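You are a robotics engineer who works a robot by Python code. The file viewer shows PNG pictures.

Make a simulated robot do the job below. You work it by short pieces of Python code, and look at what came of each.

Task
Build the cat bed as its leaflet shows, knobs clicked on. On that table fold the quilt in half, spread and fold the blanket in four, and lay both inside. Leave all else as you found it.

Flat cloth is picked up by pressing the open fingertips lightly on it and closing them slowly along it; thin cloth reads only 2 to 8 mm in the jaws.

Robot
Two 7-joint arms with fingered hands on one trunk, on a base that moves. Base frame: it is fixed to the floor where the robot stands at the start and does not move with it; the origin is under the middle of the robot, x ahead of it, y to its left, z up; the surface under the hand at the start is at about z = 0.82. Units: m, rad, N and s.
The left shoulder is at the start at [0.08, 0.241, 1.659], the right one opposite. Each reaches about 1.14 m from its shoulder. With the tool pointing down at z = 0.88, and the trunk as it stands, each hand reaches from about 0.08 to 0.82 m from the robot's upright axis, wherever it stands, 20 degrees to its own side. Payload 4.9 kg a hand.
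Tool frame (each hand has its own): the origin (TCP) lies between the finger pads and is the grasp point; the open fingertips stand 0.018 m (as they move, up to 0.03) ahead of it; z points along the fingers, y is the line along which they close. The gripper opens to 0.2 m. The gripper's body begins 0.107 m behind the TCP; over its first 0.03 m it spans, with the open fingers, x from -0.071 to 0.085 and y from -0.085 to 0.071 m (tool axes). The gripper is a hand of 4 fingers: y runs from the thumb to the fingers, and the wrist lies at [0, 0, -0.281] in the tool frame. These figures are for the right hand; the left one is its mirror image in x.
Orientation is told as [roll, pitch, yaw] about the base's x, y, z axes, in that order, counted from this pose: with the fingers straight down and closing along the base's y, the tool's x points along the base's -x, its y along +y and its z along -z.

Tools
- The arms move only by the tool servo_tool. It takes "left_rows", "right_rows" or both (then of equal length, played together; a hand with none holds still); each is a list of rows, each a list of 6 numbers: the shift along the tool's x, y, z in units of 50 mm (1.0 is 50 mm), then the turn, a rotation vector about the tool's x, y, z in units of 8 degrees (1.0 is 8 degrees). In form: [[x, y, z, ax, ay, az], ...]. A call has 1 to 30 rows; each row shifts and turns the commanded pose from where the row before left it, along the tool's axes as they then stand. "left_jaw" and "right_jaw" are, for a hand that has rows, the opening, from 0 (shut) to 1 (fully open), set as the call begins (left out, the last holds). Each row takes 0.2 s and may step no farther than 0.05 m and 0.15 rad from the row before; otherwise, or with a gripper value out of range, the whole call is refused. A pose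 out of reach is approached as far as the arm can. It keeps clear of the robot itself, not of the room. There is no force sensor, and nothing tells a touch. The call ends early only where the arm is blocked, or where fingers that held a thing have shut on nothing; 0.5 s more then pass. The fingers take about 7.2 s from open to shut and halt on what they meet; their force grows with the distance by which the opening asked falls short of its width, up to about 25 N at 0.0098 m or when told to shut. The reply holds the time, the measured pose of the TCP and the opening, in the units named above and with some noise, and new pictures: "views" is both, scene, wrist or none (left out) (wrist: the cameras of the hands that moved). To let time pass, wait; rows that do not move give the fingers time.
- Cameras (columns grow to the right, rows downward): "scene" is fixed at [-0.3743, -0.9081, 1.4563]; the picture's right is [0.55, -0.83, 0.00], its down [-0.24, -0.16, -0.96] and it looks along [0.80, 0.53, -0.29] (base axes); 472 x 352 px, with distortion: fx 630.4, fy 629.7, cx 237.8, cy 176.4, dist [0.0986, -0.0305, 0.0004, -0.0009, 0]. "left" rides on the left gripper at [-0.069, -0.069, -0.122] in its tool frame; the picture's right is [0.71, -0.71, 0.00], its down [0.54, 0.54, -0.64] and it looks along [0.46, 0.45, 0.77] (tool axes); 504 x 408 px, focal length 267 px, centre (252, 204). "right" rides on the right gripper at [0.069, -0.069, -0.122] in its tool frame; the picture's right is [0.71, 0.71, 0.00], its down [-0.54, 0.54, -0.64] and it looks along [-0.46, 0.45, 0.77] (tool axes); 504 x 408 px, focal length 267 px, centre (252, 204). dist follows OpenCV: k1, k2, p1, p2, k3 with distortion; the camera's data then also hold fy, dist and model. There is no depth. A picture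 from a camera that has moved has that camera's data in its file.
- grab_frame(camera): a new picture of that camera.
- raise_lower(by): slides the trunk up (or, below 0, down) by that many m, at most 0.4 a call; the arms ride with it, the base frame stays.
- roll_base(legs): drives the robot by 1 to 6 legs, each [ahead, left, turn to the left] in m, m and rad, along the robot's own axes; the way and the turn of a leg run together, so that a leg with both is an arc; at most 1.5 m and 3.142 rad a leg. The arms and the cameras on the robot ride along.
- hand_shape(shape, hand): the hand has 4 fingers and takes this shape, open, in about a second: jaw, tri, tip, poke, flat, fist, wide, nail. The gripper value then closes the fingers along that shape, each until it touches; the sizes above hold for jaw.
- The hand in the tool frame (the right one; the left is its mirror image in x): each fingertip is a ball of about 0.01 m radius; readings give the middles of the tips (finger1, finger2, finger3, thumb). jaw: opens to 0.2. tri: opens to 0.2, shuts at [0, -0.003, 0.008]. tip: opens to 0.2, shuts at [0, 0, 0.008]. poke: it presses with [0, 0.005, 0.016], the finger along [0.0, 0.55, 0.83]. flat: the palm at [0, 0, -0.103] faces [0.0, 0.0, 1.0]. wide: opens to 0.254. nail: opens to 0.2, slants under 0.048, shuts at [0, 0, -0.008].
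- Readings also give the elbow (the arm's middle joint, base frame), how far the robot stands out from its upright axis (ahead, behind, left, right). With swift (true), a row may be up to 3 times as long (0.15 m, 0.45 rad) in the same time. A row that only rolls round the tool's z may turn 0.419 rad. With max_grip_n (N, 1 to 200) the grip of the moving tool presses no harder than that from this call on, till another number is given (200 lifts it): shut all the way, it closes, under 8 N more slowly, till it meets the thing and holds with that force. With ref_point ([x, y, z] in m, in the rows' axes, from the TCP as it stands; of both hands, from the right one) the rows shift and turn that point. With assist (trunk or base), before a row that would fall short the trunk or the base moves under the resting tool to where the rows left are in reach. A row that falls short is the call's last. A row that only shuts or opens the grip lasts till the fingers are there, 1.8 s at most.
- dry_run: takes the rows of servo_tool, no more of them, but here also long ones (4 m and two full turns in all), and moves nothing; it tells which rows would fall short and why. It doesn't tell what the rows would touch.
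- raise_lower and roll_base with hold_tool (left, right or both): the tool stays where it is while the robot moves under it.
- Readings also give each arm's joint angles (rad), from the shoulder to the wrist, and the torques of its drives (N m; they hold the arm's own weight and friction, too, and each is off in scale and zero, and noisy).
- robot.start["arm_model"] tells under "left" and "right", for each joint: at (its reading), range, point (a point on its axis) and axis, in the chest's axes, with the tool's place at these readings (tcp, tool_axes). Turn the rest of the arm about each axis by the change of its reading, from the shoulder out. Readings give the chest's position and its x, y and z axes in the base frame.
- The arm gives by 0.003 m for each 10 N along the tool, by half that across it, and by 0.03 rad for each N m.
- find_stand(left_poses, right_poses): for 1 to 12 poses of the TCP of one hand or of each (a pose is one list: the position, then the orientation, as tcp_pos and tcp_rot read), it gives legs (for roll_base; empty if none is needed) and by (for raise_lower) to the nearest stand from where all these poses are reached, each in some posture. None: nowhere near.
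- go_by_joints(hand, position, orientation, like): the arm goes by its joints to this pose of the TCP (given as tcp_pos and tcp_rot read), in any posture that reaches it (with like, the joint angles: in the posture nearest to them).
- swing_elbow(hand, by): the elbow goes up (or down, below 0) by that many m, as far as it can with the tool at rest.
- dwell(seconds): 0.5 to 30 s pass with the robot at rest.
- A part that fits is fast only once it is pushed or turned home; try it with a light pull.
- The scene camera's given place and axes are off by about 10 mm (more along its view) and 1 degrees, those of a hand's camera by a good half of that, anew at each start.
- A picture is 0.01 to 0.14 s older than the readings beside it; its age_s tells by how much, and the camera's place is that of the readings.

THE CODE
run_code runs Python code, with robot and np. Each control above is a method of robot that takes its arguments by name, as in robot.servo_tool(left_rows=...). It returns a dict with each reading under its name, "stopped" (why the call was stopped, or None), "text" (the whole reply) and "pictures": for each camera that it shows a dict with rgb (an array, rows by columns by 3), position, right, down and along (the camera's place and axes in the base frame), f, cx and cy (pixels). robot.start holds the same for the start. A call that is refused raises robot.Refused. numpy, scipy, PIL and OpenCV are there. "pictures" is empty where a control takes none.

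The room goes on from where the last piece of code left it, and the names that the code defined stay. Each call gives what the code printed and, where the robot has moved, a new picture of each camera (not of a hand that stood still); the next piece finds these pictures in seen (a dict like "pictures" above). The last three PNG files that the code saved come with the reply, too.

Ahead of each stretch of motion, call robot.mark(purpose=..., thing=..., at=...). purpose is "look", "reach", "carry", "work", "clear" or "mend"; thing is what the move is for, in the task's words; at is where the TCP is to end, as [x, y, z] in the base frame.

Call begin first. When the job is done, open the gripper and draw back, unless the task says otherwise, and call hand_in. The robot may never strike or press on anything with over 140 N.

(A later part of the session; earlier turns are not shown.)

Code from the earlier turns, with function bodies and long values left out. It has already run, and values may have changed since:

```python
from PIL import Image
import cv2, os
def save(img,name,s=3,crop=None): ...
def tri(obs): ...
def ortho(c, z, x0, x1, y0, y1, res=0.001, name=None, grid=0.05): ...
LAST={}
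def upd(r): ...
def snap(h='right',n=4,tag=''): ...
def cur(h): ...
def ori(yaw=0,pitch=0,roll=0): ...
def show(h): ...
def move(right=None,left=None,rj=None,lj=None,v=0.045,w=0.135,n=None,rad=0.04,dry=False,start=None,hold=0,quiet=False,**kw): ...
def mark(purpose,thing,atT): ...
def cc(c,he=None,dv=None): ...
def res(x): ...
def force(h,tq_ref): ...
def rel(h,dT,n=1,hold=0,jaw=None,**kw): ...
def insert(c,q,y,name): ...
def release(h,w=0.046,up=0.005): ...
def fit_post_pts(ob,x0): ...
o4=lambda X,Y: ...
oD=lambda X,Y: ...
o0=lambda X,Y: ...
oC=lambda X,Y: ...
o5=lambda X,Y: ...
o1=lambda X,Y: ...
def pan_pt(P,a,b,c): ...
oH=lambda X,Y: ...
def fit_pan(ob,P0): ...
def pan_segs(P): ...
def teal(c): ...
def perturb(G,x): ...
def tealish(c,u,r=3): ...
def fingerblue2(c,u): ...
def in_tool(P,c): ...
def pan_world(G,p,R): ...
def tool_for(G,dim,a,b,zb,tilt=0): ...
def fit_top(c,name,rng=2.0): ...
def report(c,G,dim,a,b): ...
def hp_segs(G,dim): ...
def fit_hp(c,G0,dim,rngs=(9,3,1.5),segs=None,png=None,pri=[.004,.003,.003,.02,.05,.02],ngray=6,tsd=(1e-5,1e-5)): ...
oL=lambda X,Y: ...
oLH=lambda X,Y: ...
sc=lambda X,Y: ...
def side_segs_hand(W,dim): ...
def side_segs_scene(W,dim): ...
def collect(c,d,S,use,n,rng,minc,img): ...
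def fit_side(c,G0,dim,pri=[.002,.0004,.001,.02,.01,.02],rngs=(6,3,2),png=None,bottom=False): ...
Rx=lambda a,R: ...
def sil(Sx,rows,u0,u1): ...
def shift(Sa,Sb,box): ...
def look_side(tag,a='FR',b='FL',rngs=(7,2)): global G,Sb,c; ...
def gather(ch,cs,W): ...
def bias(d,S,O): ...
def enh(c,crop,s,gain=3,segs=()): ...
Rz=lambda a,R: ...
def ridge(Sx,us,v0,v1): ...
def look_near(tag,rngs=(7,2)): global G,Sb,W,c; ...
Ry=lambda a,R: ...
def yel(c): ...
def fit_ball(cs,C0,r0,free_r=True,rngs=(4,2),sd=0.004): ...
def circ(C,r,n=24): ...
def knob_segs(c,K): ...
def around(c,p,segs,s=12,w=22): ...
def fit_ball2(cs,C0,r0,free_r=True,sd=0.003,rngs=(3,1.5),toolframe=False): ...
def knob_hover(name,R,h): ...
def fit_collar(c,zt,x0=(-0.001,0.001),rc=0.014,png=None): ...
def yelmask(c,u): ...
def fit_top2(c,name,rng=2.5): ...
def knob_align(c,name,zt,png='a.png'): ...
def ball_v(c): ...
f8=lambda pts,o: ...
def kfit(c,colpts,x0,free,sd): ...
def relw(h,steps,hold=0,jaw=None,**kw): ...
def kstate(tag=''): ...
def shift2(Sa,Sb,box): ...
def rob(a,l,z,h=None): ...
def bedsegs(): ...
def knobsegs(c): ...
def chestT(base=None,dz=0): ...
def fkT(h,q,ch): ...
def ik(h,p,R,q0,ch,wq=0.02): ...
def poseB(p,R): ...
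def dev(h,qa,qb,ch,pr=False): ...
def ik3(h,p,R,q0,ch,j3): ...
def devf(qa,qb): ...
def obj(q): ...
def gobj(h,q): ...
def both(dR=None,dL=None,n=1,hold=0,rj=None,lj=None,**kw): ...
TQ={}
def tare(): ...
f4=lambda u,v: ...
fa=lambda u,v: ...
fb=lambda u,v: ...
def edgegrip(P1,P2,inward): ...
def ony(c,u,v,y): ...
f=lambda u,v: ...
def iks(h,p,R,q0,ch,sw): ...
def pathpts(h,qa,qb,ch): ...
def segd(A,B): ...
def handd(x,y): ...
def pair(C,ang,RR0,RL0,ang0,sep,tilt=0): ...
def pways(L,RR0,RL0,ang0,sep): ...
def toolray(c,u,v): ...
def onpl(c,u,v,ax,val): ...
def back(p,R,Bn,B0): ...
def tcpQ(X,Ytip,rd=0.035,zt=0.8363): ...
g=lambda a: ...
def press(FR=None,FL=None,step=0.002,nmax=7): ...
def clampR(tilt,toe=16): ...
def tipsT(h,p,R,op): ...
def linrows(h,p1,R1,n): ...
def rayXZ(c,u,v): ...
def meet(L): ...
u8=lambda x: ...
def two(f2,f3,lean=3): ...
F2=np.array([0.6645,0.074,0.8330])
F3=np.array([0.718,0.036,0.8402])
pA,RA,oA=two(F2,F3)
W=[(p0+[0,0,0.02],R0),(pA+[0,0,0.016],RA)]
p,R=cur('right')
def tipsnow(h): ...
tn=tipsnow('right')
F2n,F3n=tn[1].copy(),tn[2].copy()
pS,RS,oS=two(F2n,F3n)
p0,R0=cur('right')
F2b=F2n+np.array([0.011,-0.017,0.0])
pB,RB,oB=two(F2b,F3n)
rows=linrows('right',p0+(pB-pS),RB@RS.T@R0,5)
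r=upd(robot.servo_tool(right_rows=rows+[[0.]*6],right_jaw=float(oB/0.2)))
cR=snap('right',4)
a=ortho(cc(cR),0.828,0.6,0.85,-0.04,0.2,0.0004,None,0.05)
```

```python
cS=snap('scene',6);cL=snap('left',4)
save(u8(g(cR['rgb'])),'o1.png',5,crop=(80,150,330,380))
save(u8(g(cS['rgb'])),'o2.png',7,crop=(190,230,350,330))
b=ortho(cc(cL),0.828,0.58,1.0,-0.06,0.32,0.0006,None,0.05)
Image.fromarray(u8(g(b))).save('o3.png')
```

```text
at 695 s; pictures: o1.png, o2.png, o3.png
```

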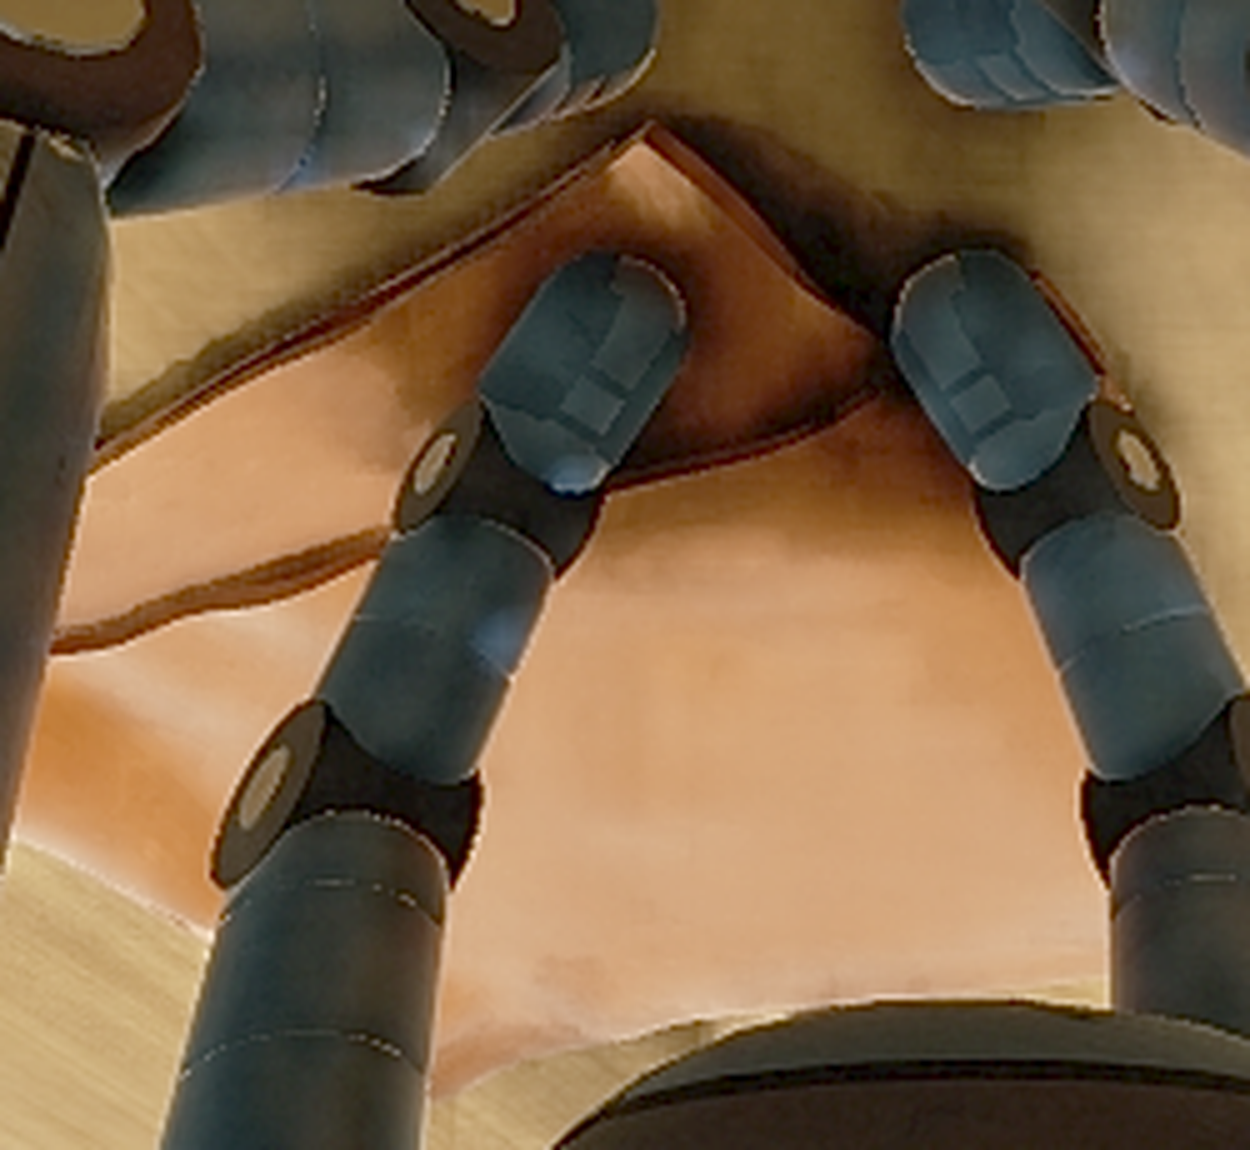

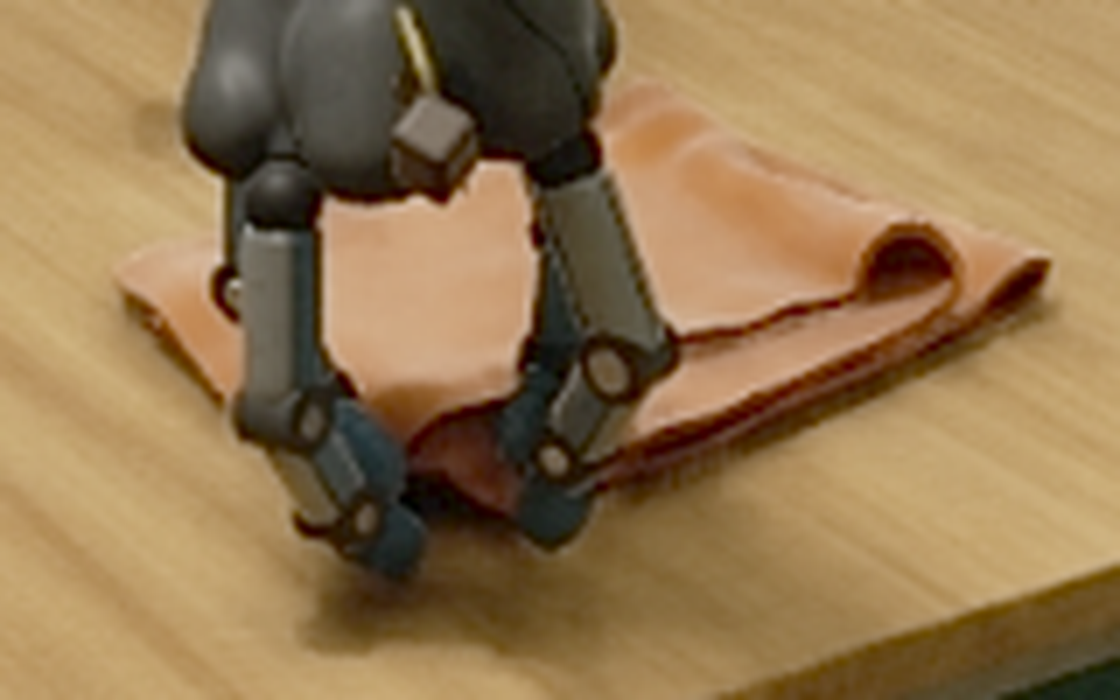

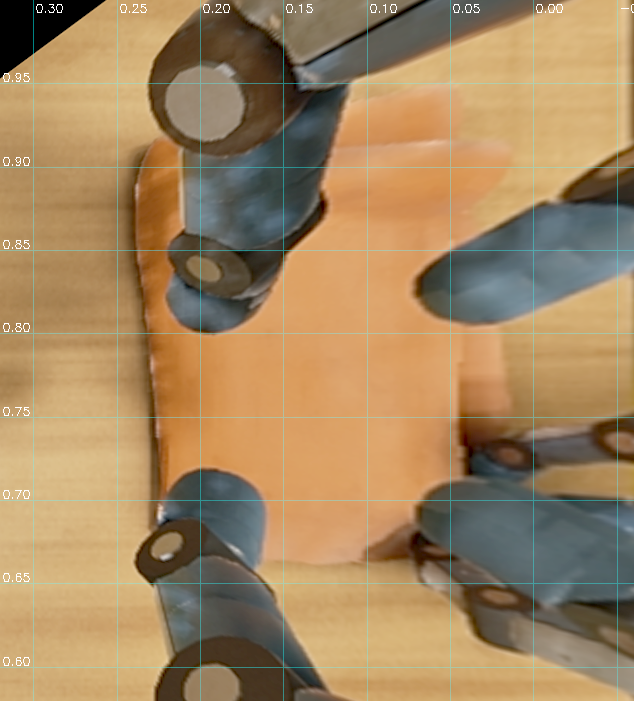

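```python
tn=tipsnow('right');F2n,F3n=tn[1].copy(),tn[2].copy();F2n[2]-=0.001
pS,RS,oS=two(F2n,F3n);p0,R0=cur('right')
F2b=F2n+np.array([0.006,-0.018,0.0])
pB,RB,oB=two(F2b,F3n+[0,0,0.0005],4);print(oS,oB,pB-pS)
rows=linrows('right',p0+(pB-pS),RB@RS.T@R0,6)
mark('work','blanket',pB)
r=upd(robot.servo_tool(right_rows=rows+[[0.]*6],right_jaw=float(oB/0.2)))
show('right');print(force('right',TQ['right']),tipsnow('right').round(4),np.array(LAST['right_fingertips']),r['stopped'])
cR=snap('right',4);cS=snap('scene',6);cL=snap('left',4)
a=ortho(cc(cR),0.828,0.58,1.0,-0.06,0.32,0.0006,None,0.05)
b=ortho(cc(cL),0.828,0.58,1.0,-0.06,0.32,0.0006,None,0.05)
Image.fromarray(u8(np.hstack([g(a),g(b)]))).save('o1.png')
save(u8(g(cR['rgb'])),'o2.png',4,crop=(80,130,350,380))
save(u8(g(cS['rgb'])),'o3.png',7,crop=(190,230,350,330))
```

```text
0.04621184325504529 0.031654427815518124 [ 0.01128462 -0.00642127  0.00020108]
right T [0.696  0.0197 0.8441] rpy [-11.    -5.49  41.39] w 0.0308 q [0.487, 1.089, -2.365, 1.649, 0.651, -1.037, -0.553] elb [ 0.61 -0.28  1.38]
[-0.5 -1.8  7.4] [[0.6785 0.0029 0.8338]
 [0.6824 0.0379 0.8319]
 [0.716  0.0356 0.8387]
 [0.7141 0.0005 0.8409]] [[ 0.0251  0.0005  0.008 ]
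 [-0.0007  0.0246  0.0078]
 [-0.0249  0.0002  0.0079]
 [-0.0006 -0.0253  0.0082]] None
at 697 s; pictures: scene, right, o1.png, o2.png, o3.png
```

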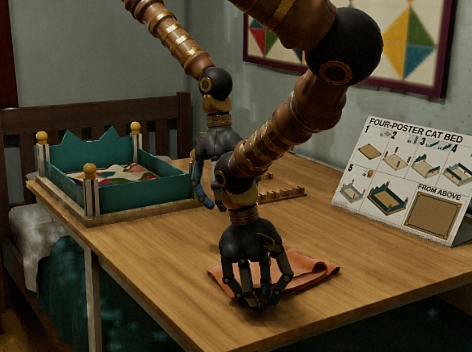

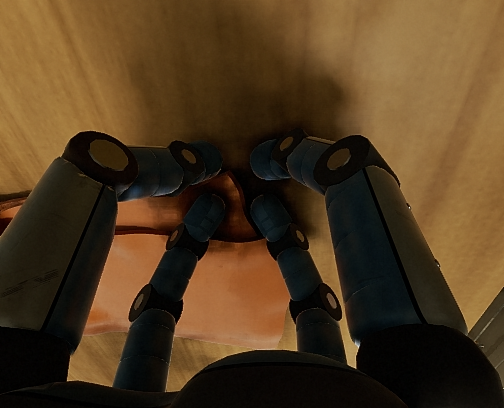

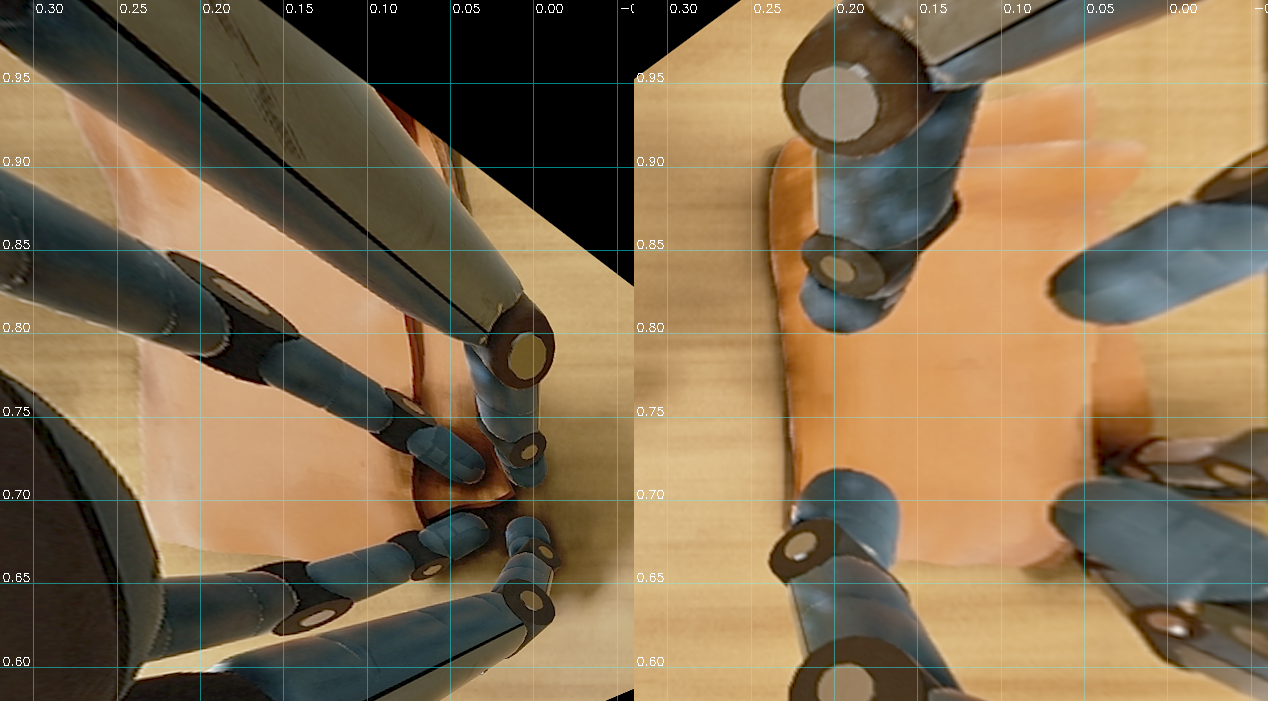

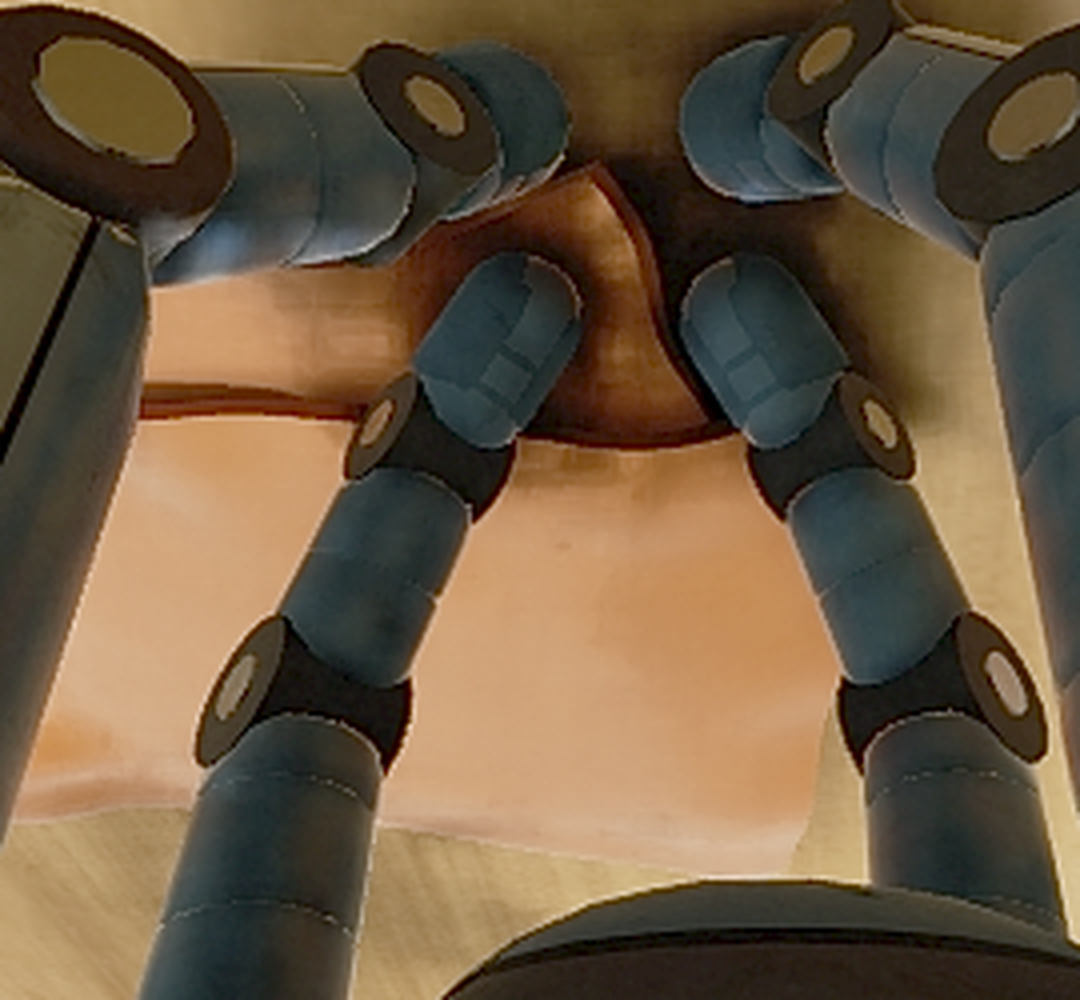

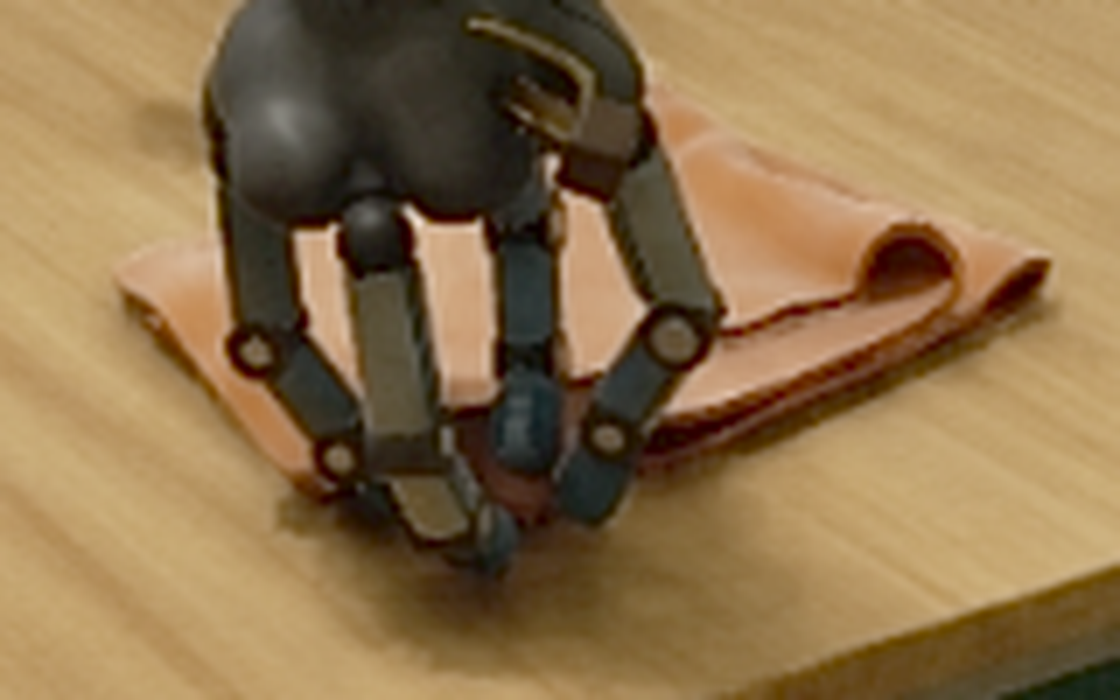

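```python
p0,R0=cur('right')
pU=np.array([0.70,0.03,0.93]);RU=ori(0,0,0)
mark('clear','blanket',pU)
move(right=[(p0+[0,0,0.03],R0),(pU,RU)],v=0.025,rad=0.015)
cR=snap('right',4);cS=snap('scene',6);cL=snap('left',4)
a=ortho(cc(cR),0.830,0.58,1.0,-0.06,0.32,0.0006,None,0.05)
b=ortho(cc(cL),0.830,0.58,1.0,-0.06,0.32,0.0006,None,0.05)
Image.fromarray(u8(np.hstack([g(a),g(b)]))).save('o1.png')
save(u8(g(cR['rgb'])),'o2.png',2.5)
save(u8(g(cS['rgb'])),'o3.png',7,crop=(190,230,350,330))
```

```text
right T [0.7005 0.0302 0.9293] rpy [-0.3   0.1   0.24] w 0.0308 q [0.66, 1.073, -2.124, 1.756, 0.93, -1.201, -0.209] elb [ 0.58 -0.33  1.38]
   rows 9 err mm [ 0.5  0.2 -0.7] deg [-0.31  0.1   0.24] t 699.5
at 700 s; pictures: scene, right, o1.png, o2.png, o3.png
```

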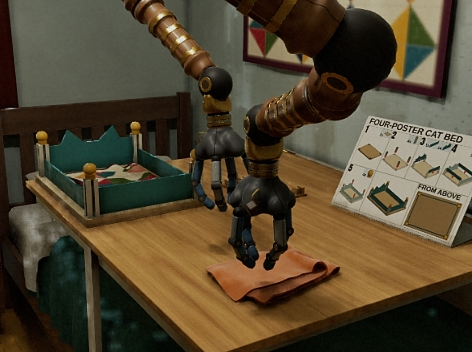

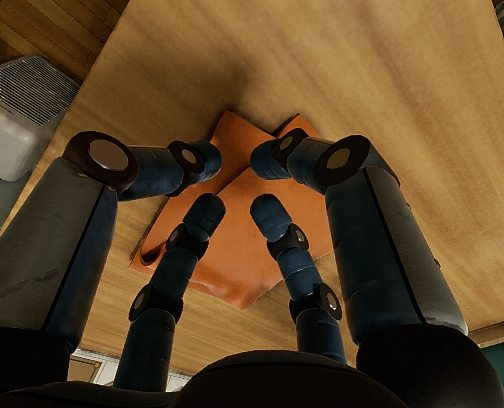

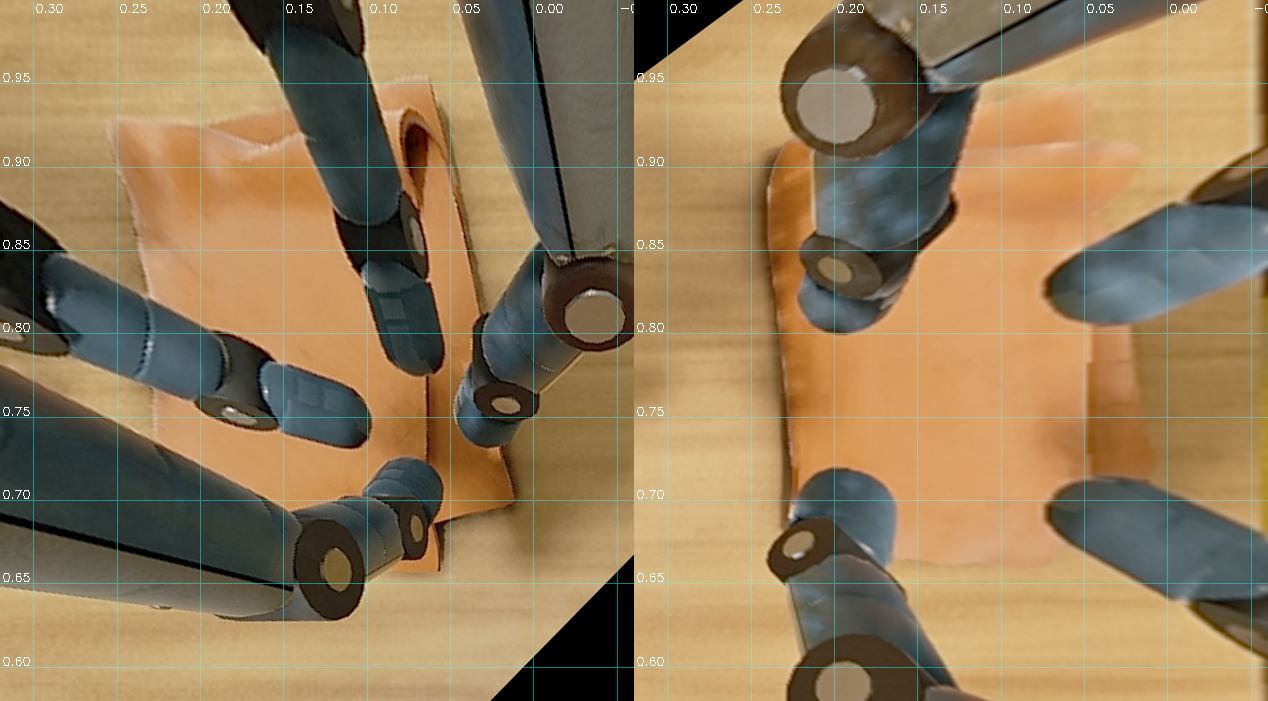

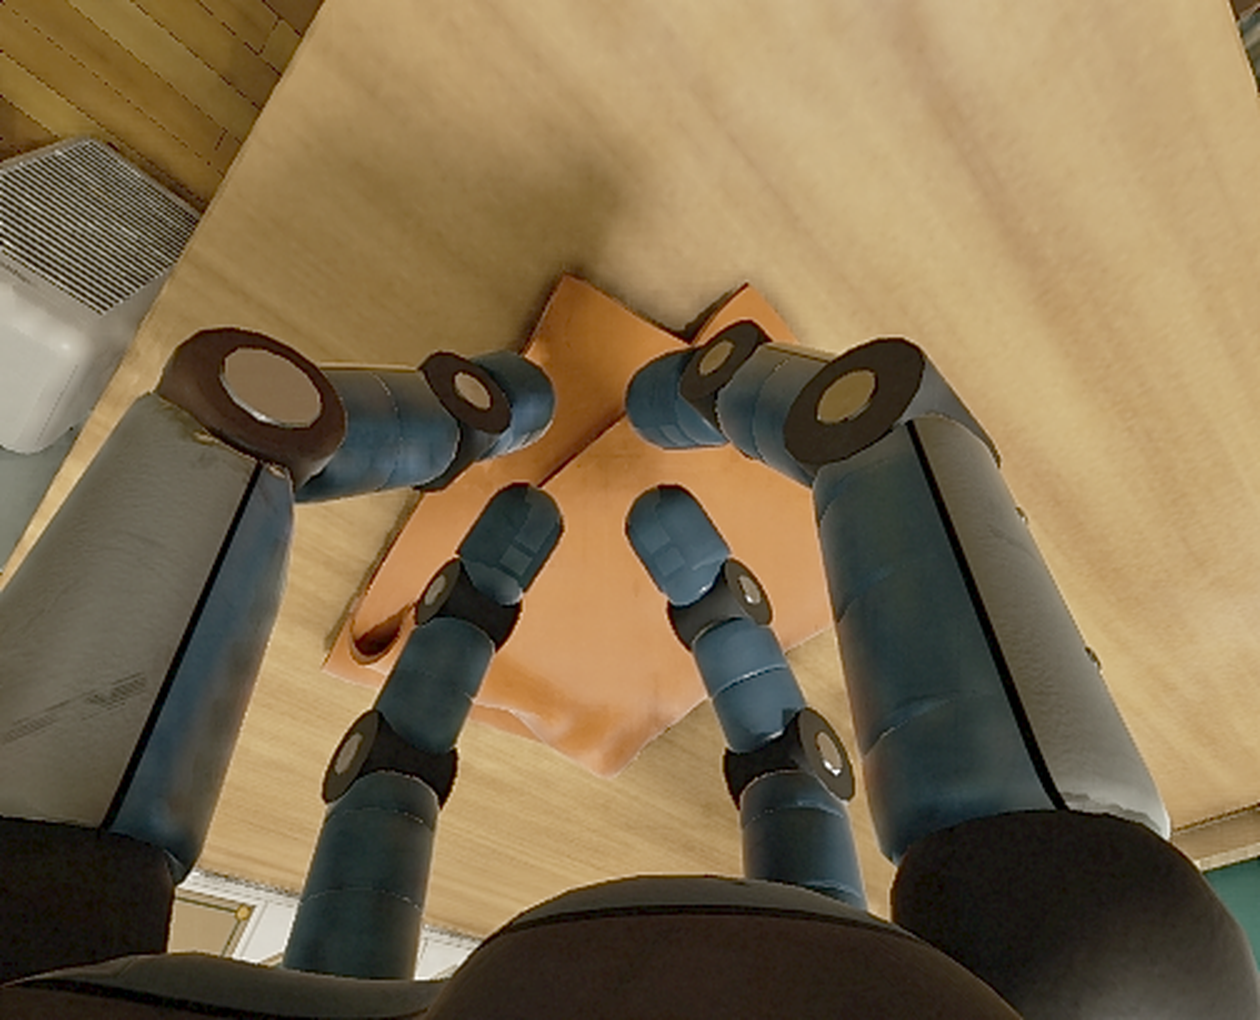

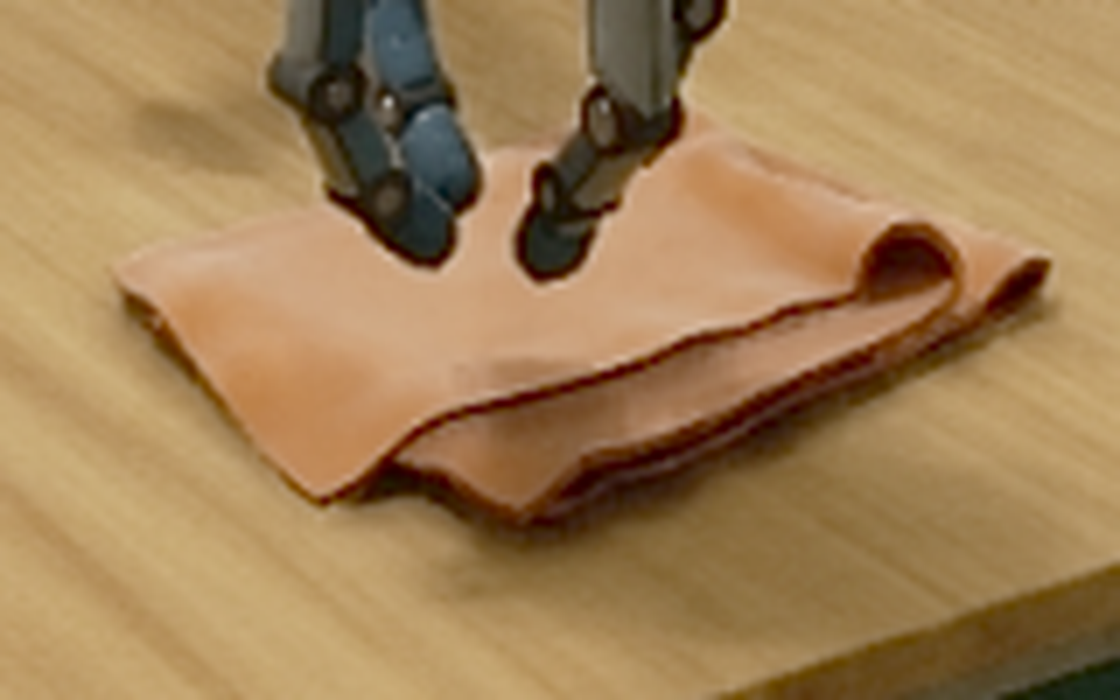

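```python
save(u8(g(cR['rgb'])),'o1.png',10,crop=(115,205,215,305))
save(u8(g(cS['rgb'])),'o2.png',12,crop=(280,235,350,295))
for nm,s,r_ in [('top',(319.3,262.1),(156,260)),('base',(312.6,271.7),(166,242)),('far',(327.1,267.9),(144,264)),('bot',(339.7,267.9),(129,267))]:
    print(nm,tri([(cc(cS),*s),(cc(cR),*r_)]))
```

```text
top (array([0.889386  , 0.06986871, 0.8542861 ]), [0.0046, 0.0046])
base (array([0.86944702, 0.06691034, 0.83801267]), [0.0028, 0.0028])
far (array([0.91729312, 0.06941308, 0.83885091]), [0.0015, 0.0015])
bot (array([0.94857878, 0.062403  , 0.83272026]), [0.0003, 0.0003])
at 700 s; pictures: o1.png, o2.png
```

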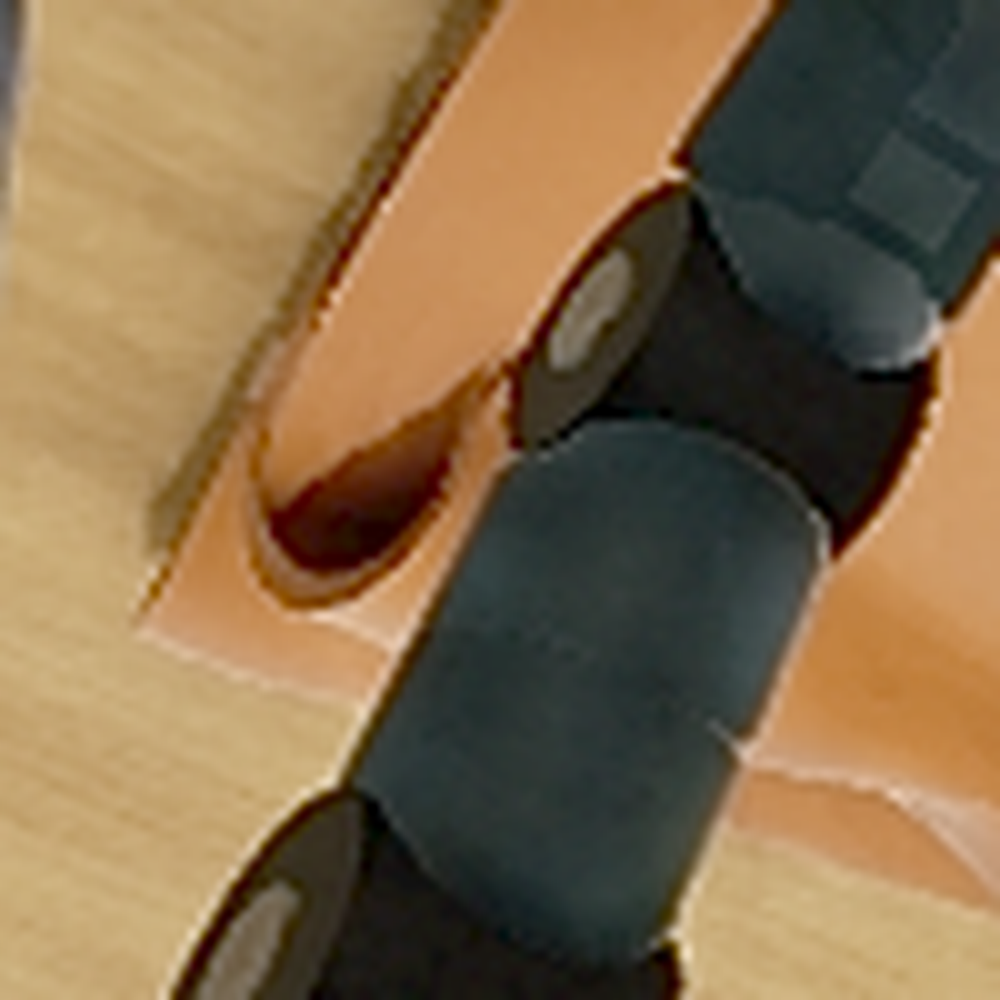

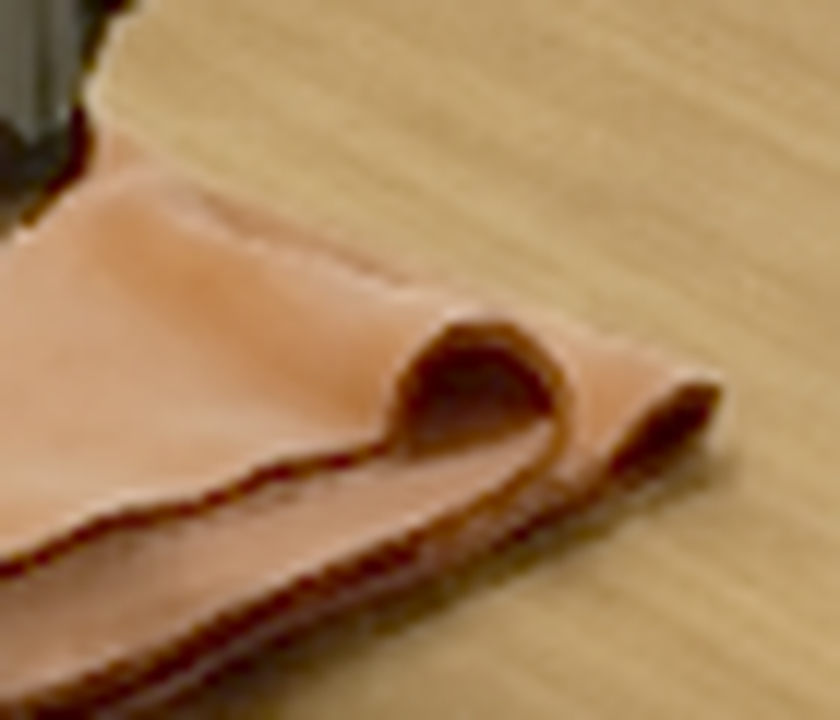

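```python
RLp=ori(135,0,0);oL=0.073;hs=(oL/2+0.01)/2**.5
pL=np.array([0.893,0.086-hs,0.854]);pH=np.array([0.716,0.003,0.847]);RH=ori(0,0,0)
print(tipsT('left',pL,RLp,oL).round(3),tipsT('right',pH,RH,0.031).round(3))
WL=[(pL+[-0.02,0.03,0.07],RLp),(pL+[0,0,0.03],RLp)];WR=[(pH+[0,0,0.015],RH)]
r=move(left=WL+[(pL,RLp),(np.array([0.935,0.075,0.885]),RLp)],right=WR,dry=True,rad=0.01)
if 'every row' in r['text']:
    mark('reach','blanket',pL)
    move(left=WL,right=WR,lj=oL,v=0.035,rad=0.02)
cR=snap('right',4);cS=snap('scene',6);cL=snap('left',4)
a=ortho(cc(cR),0.832,0.62,1.0,-0.06,0.28,0.0006,None,0.05)
b=ortho(cc(cL),0.845,0.62,1.0,-0.06,0.28,0.0006,None,0.05)
a=u8(g(a));b=u8(g(b))
for q in tipsT('left',pL,RLp,oL): cv2.circle(b,(int((0.28-q[1])/0.0006),int((1.0-q[0])/0.0006)),16,(255,0,0),1)
for q in tipsT('right',pH,RH,0.031): cv2.circle(a,(int((0.28-q[1])/0.0006),int((1.0-q[0])/0.0006)),16,(255,0,0),1)
Image.fromarray(np.hstack([a,b])).save('o1.png')
save(u8(g(cS['rgb'])),'o3.png',6,crop=(190,200,370,330))
```

```text
[[0.926 0.02  0.846]
 [0.86  0.02  0.846]
 [0.86  0.086 0.846]
 [0.926 0.086 0.846]] [[ 0.69   0.003  0.839]
 [ 0.716  0.028  0.839]
 [ 0.741  0.003  0.839]
 [ 0.716 -0.023  0.839]]
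10 rows: every row is in reach
left fingertips at the last pose, as now bent (base frame): [[0.873, -0.263, 0.877], [0.85, -0.316, 0.877], [0.904, -0.339, 0.876], [0.927, -0.286, 0.877]]
right fingertips at the last pose, as now bent (base frame): [[0.635, -0.27, 0.853], [0.668, -0.257, 0.854], [0.681, -0.29, 0.854], [0.648, -0.303, 0.853]]
right T [0.7161 0.0033 0.8619] rpy [ 0.13 -0.13 -0.16] w 0.0308 q [0.668, 1.009, -2.166, 1.583, 0.908, -1.082, -0.305] elb [ 0.57 -0.32  1.36]
   rows 10 err mm [ 0.1  0.3 -0.1] deg [ 0.13 -0.13 -0.16] t 702.7
left T [0.8939 0.0528 0.884 ] rpy [  0.05  -0.15 134.83] w 0.0737 q [-0.066, 1.121, -2.009, 0.747, 1.55, -0.951, -1.436] elb [0.65 0.3  1.4 ]
   rows 10 err mm [ 0.9 -0.4 -0. ] deg [ 0.07  0.14 -0.17] t 702.7
at 703 s; pictures: scene, right, left, o1.png, o3.png
```

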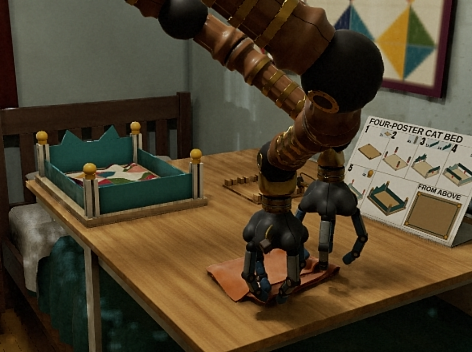

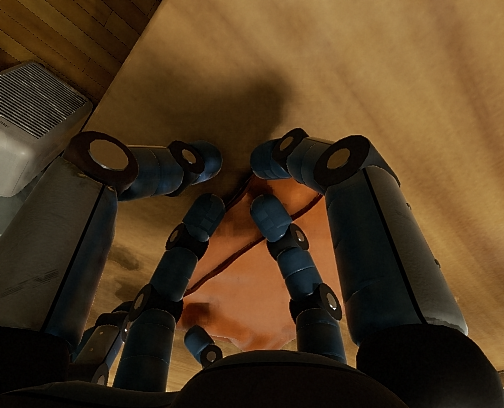

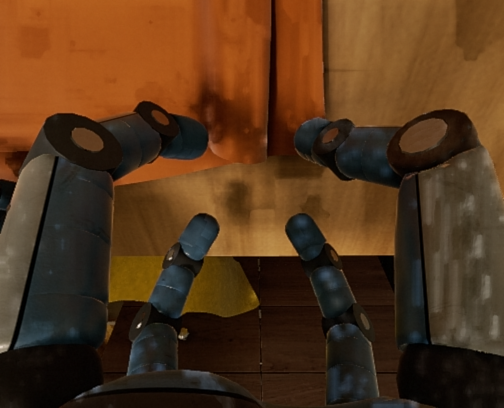

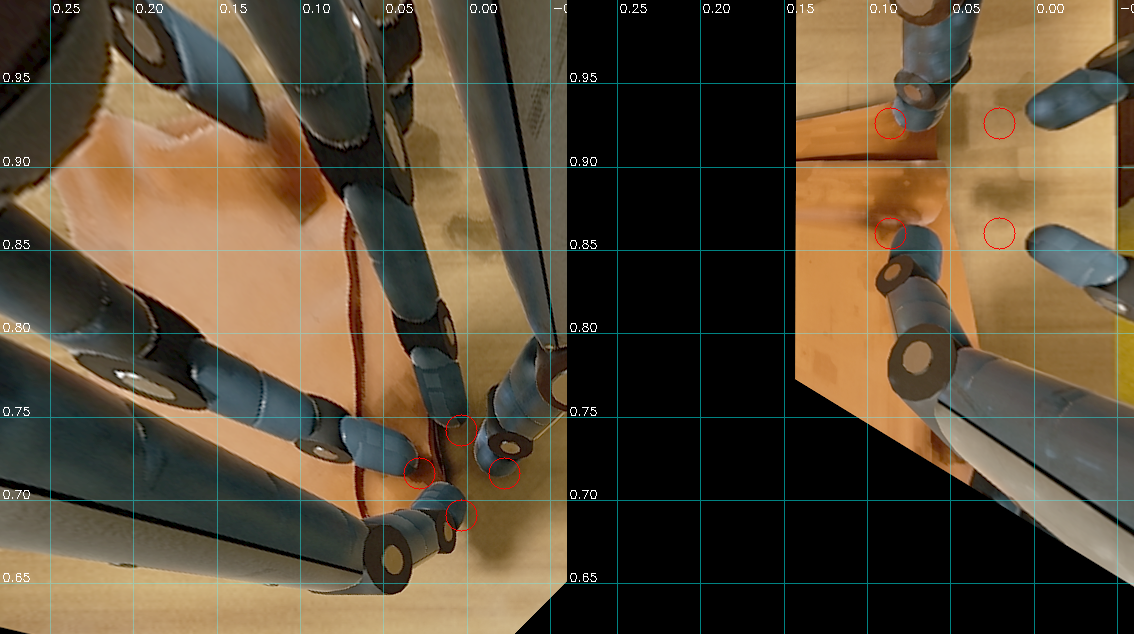

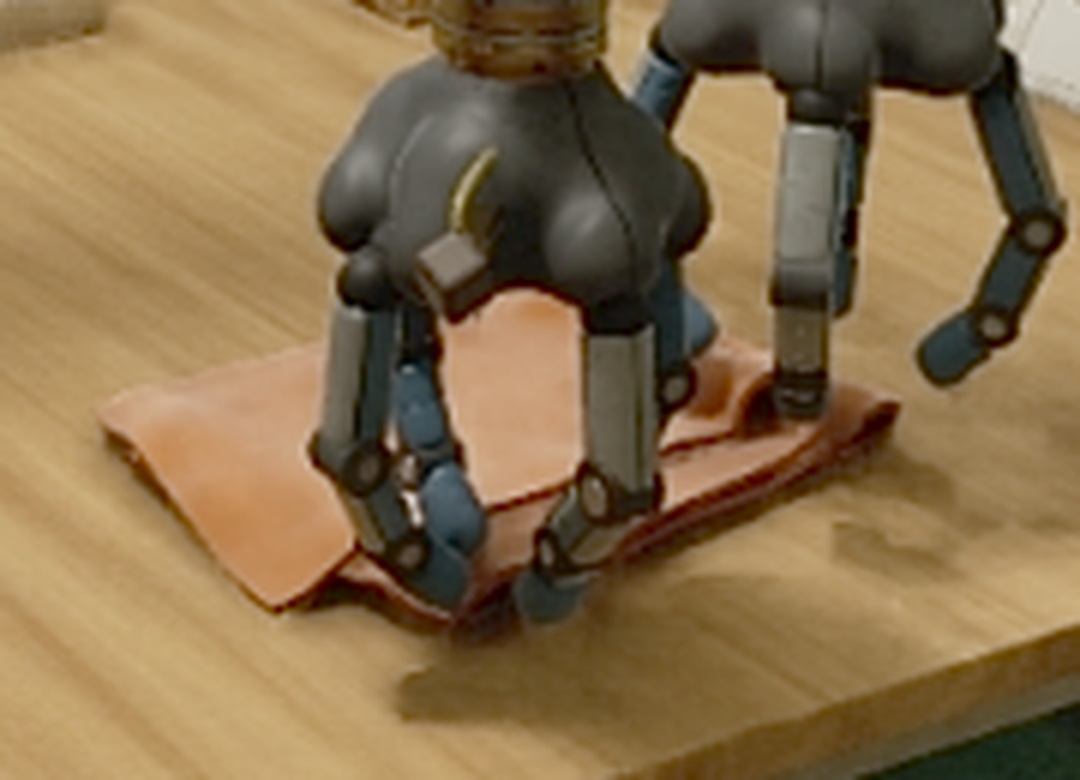

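```python
pL=np.array([0.886,0.083-hs,0.854])
mark('work','blanket',pL)
tare()
r=both(pH+[0,0,0.001]-cur('right')[0],pL-cur('left')[0],n=4)
press(7,None,0.0015,6)
cL=snap('left',3);cS=snap('scene',4)
save(u8(g(cL['rgb'])),'o1.png',2)
save(u8(g(cS['rgb'])),'o3.png',6,crop=(190,200,370,330))
```

```text
right [0.716  0.0026 0.848 ] w 0.0308 F [-0.3 -0.3  4.4] tipz [0.008  0.0078 0.0079 0.0082]
left [0.8857 0.0505 0.8539] w 0.0737 F [ 0.8 -1.4 -0.4] tipz [0.0079 0.0082 0.0077 0.0078]
right [0.7162 0.0022 0.8467] w 0.0312 F [-1.7 -0.3  4.5] tipz [0.008  0.0081 0.0079 0.0082]
right [0.7156 0.0024 0.8453] w 0.0308 F [-1.4  0.1  4.8] tipz [0.008  0.0081 0.0079 0.0082]
right [0.7159 0.0024 0.8446] w 0.0308 F [-0.9 -0.4  5.7] tipz [0.008  0.0081 0.0079 0.0082]
right [0.7159 0.0029 0.8437] w 0.0308 F [0.4 0.3 4.2] tipz [0.008  0.0081 0.0079 0.0082]
right [0.7163 0.0037 0.8431] w 0.0308 F [0.8 2.2 5.7] tipz [0.008  0.008  0.0079 0.0082]
right [0.7161 0.0037 0.8425] w 0.0308 F [ 0.5  1.8 10.6] tipz [0.008  0.0067 0.0079 0.0082]
at 707 s; pictures: scene, right, left, o1.png, o3.png
```

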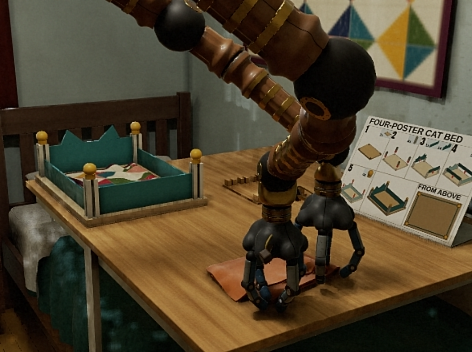

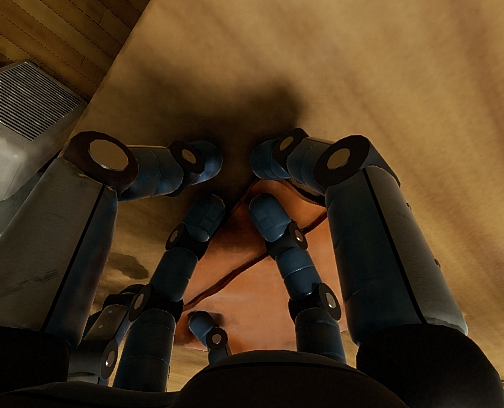

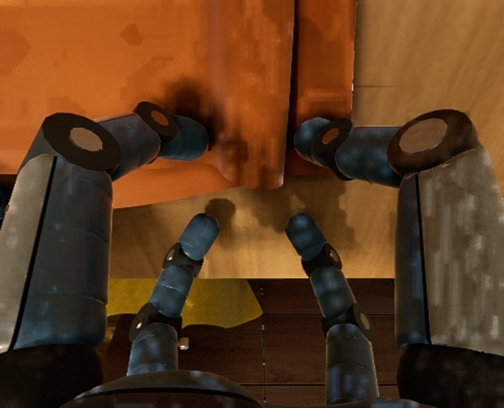

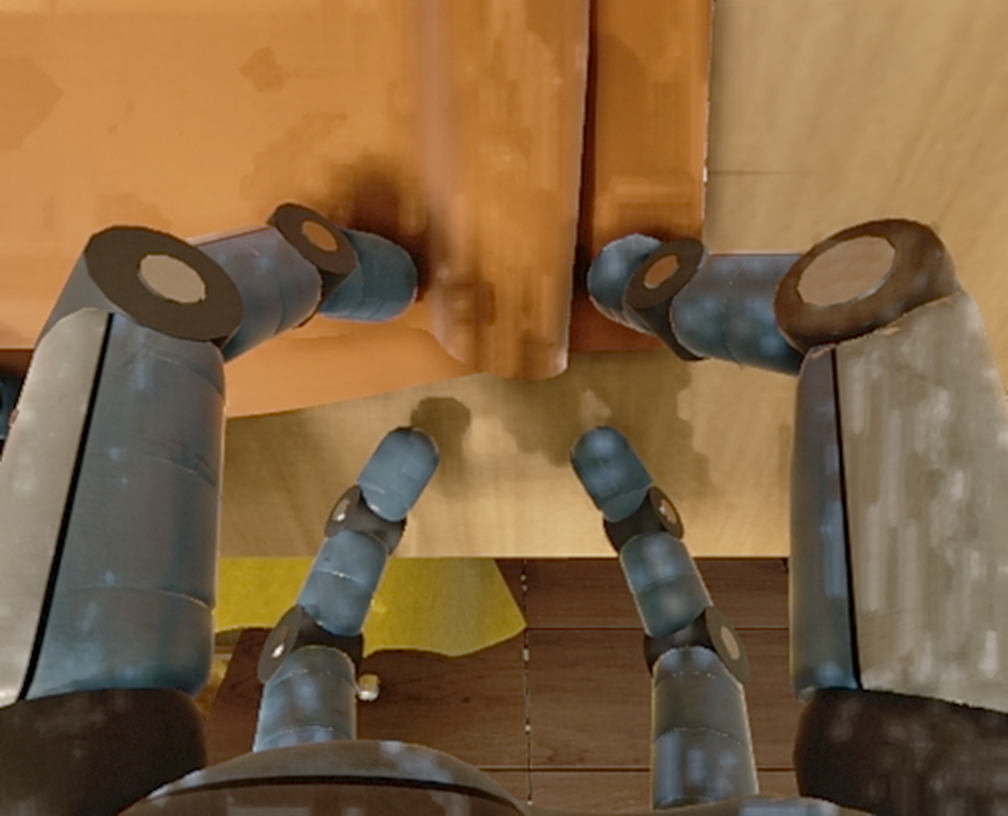

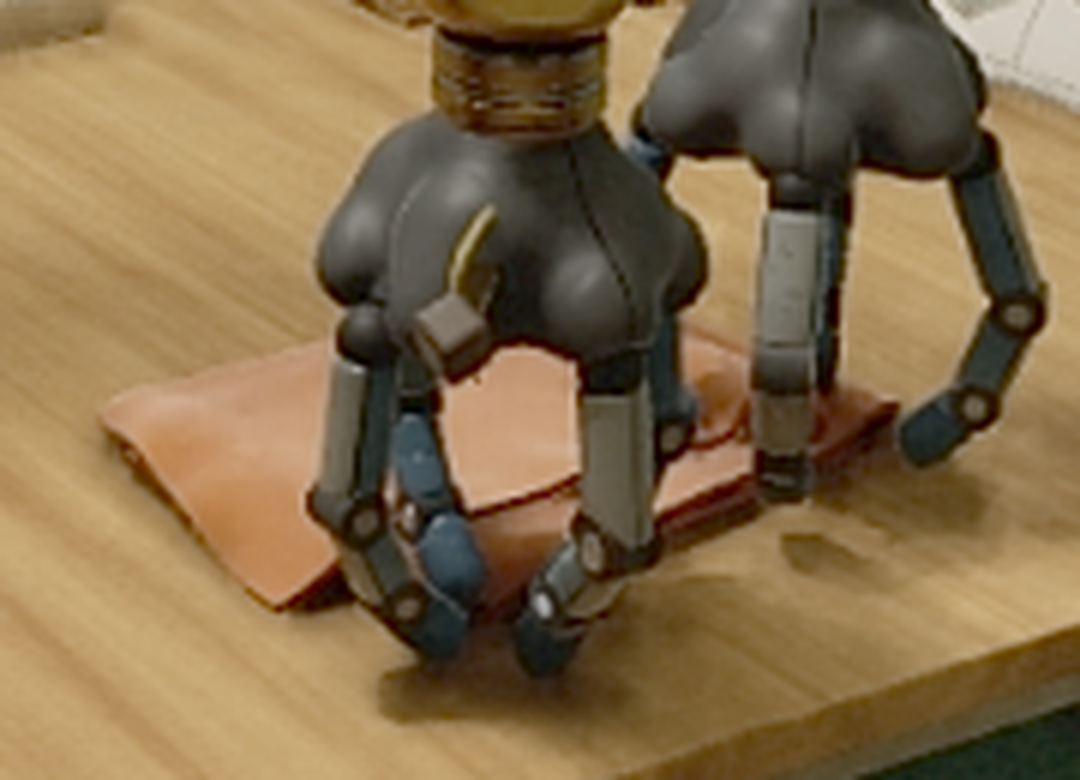

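```python
p0,R0=cur('left')
d=np.array([0.006,0.0245,0.0])
rows=[list(map(float,np.r_[R0.T@(d/12+(np.array([0,0,-0.001]) if i<2 else 0))/0.05,0,0,0])) for i in range(12)]+[[0.]*6]*4
mark('work','blanket',p0+d)
r=upd(robot.servo_tool(left_rows=rows,left_jaw=0.0))
show('left');print(r['stopped'],np.array(LAST['left_fingertips']),force('left',TQ['left']),force('right',TQ['right']))
cL=snap('left',3);cS=snap('scene',4);cR=snap('right',3)
save(u8(np.hstack([g(cL['rgb']),g(cR['rgb'])])),'o1.png',1.8)
save(u8(g(cS['rgb'])),'o3.png',6,crop=(190,200,370,330))
```

```text
left T [0.8909 0.0744 0.8533] rpy [  0.15  -0.19 134.9 ] w 0.0012 q [-0.066, 1.059, -1.977, 0.665, 1.534, -0.929, -1.506] elb [0.64 0.3  1.38]
None [[-0.0174  0.0014  0.0105]
 [ 0.0009  0.013   0.0091]
 [ 0.0061  0.0002  0.0112]
 [ 0.     -0.0115  0.0087]] [-2.3 -0.8  5. ] [-0.1 -0.3  9.9]
at 711 s; pictures: scene, left, o1.png, o3.png
```

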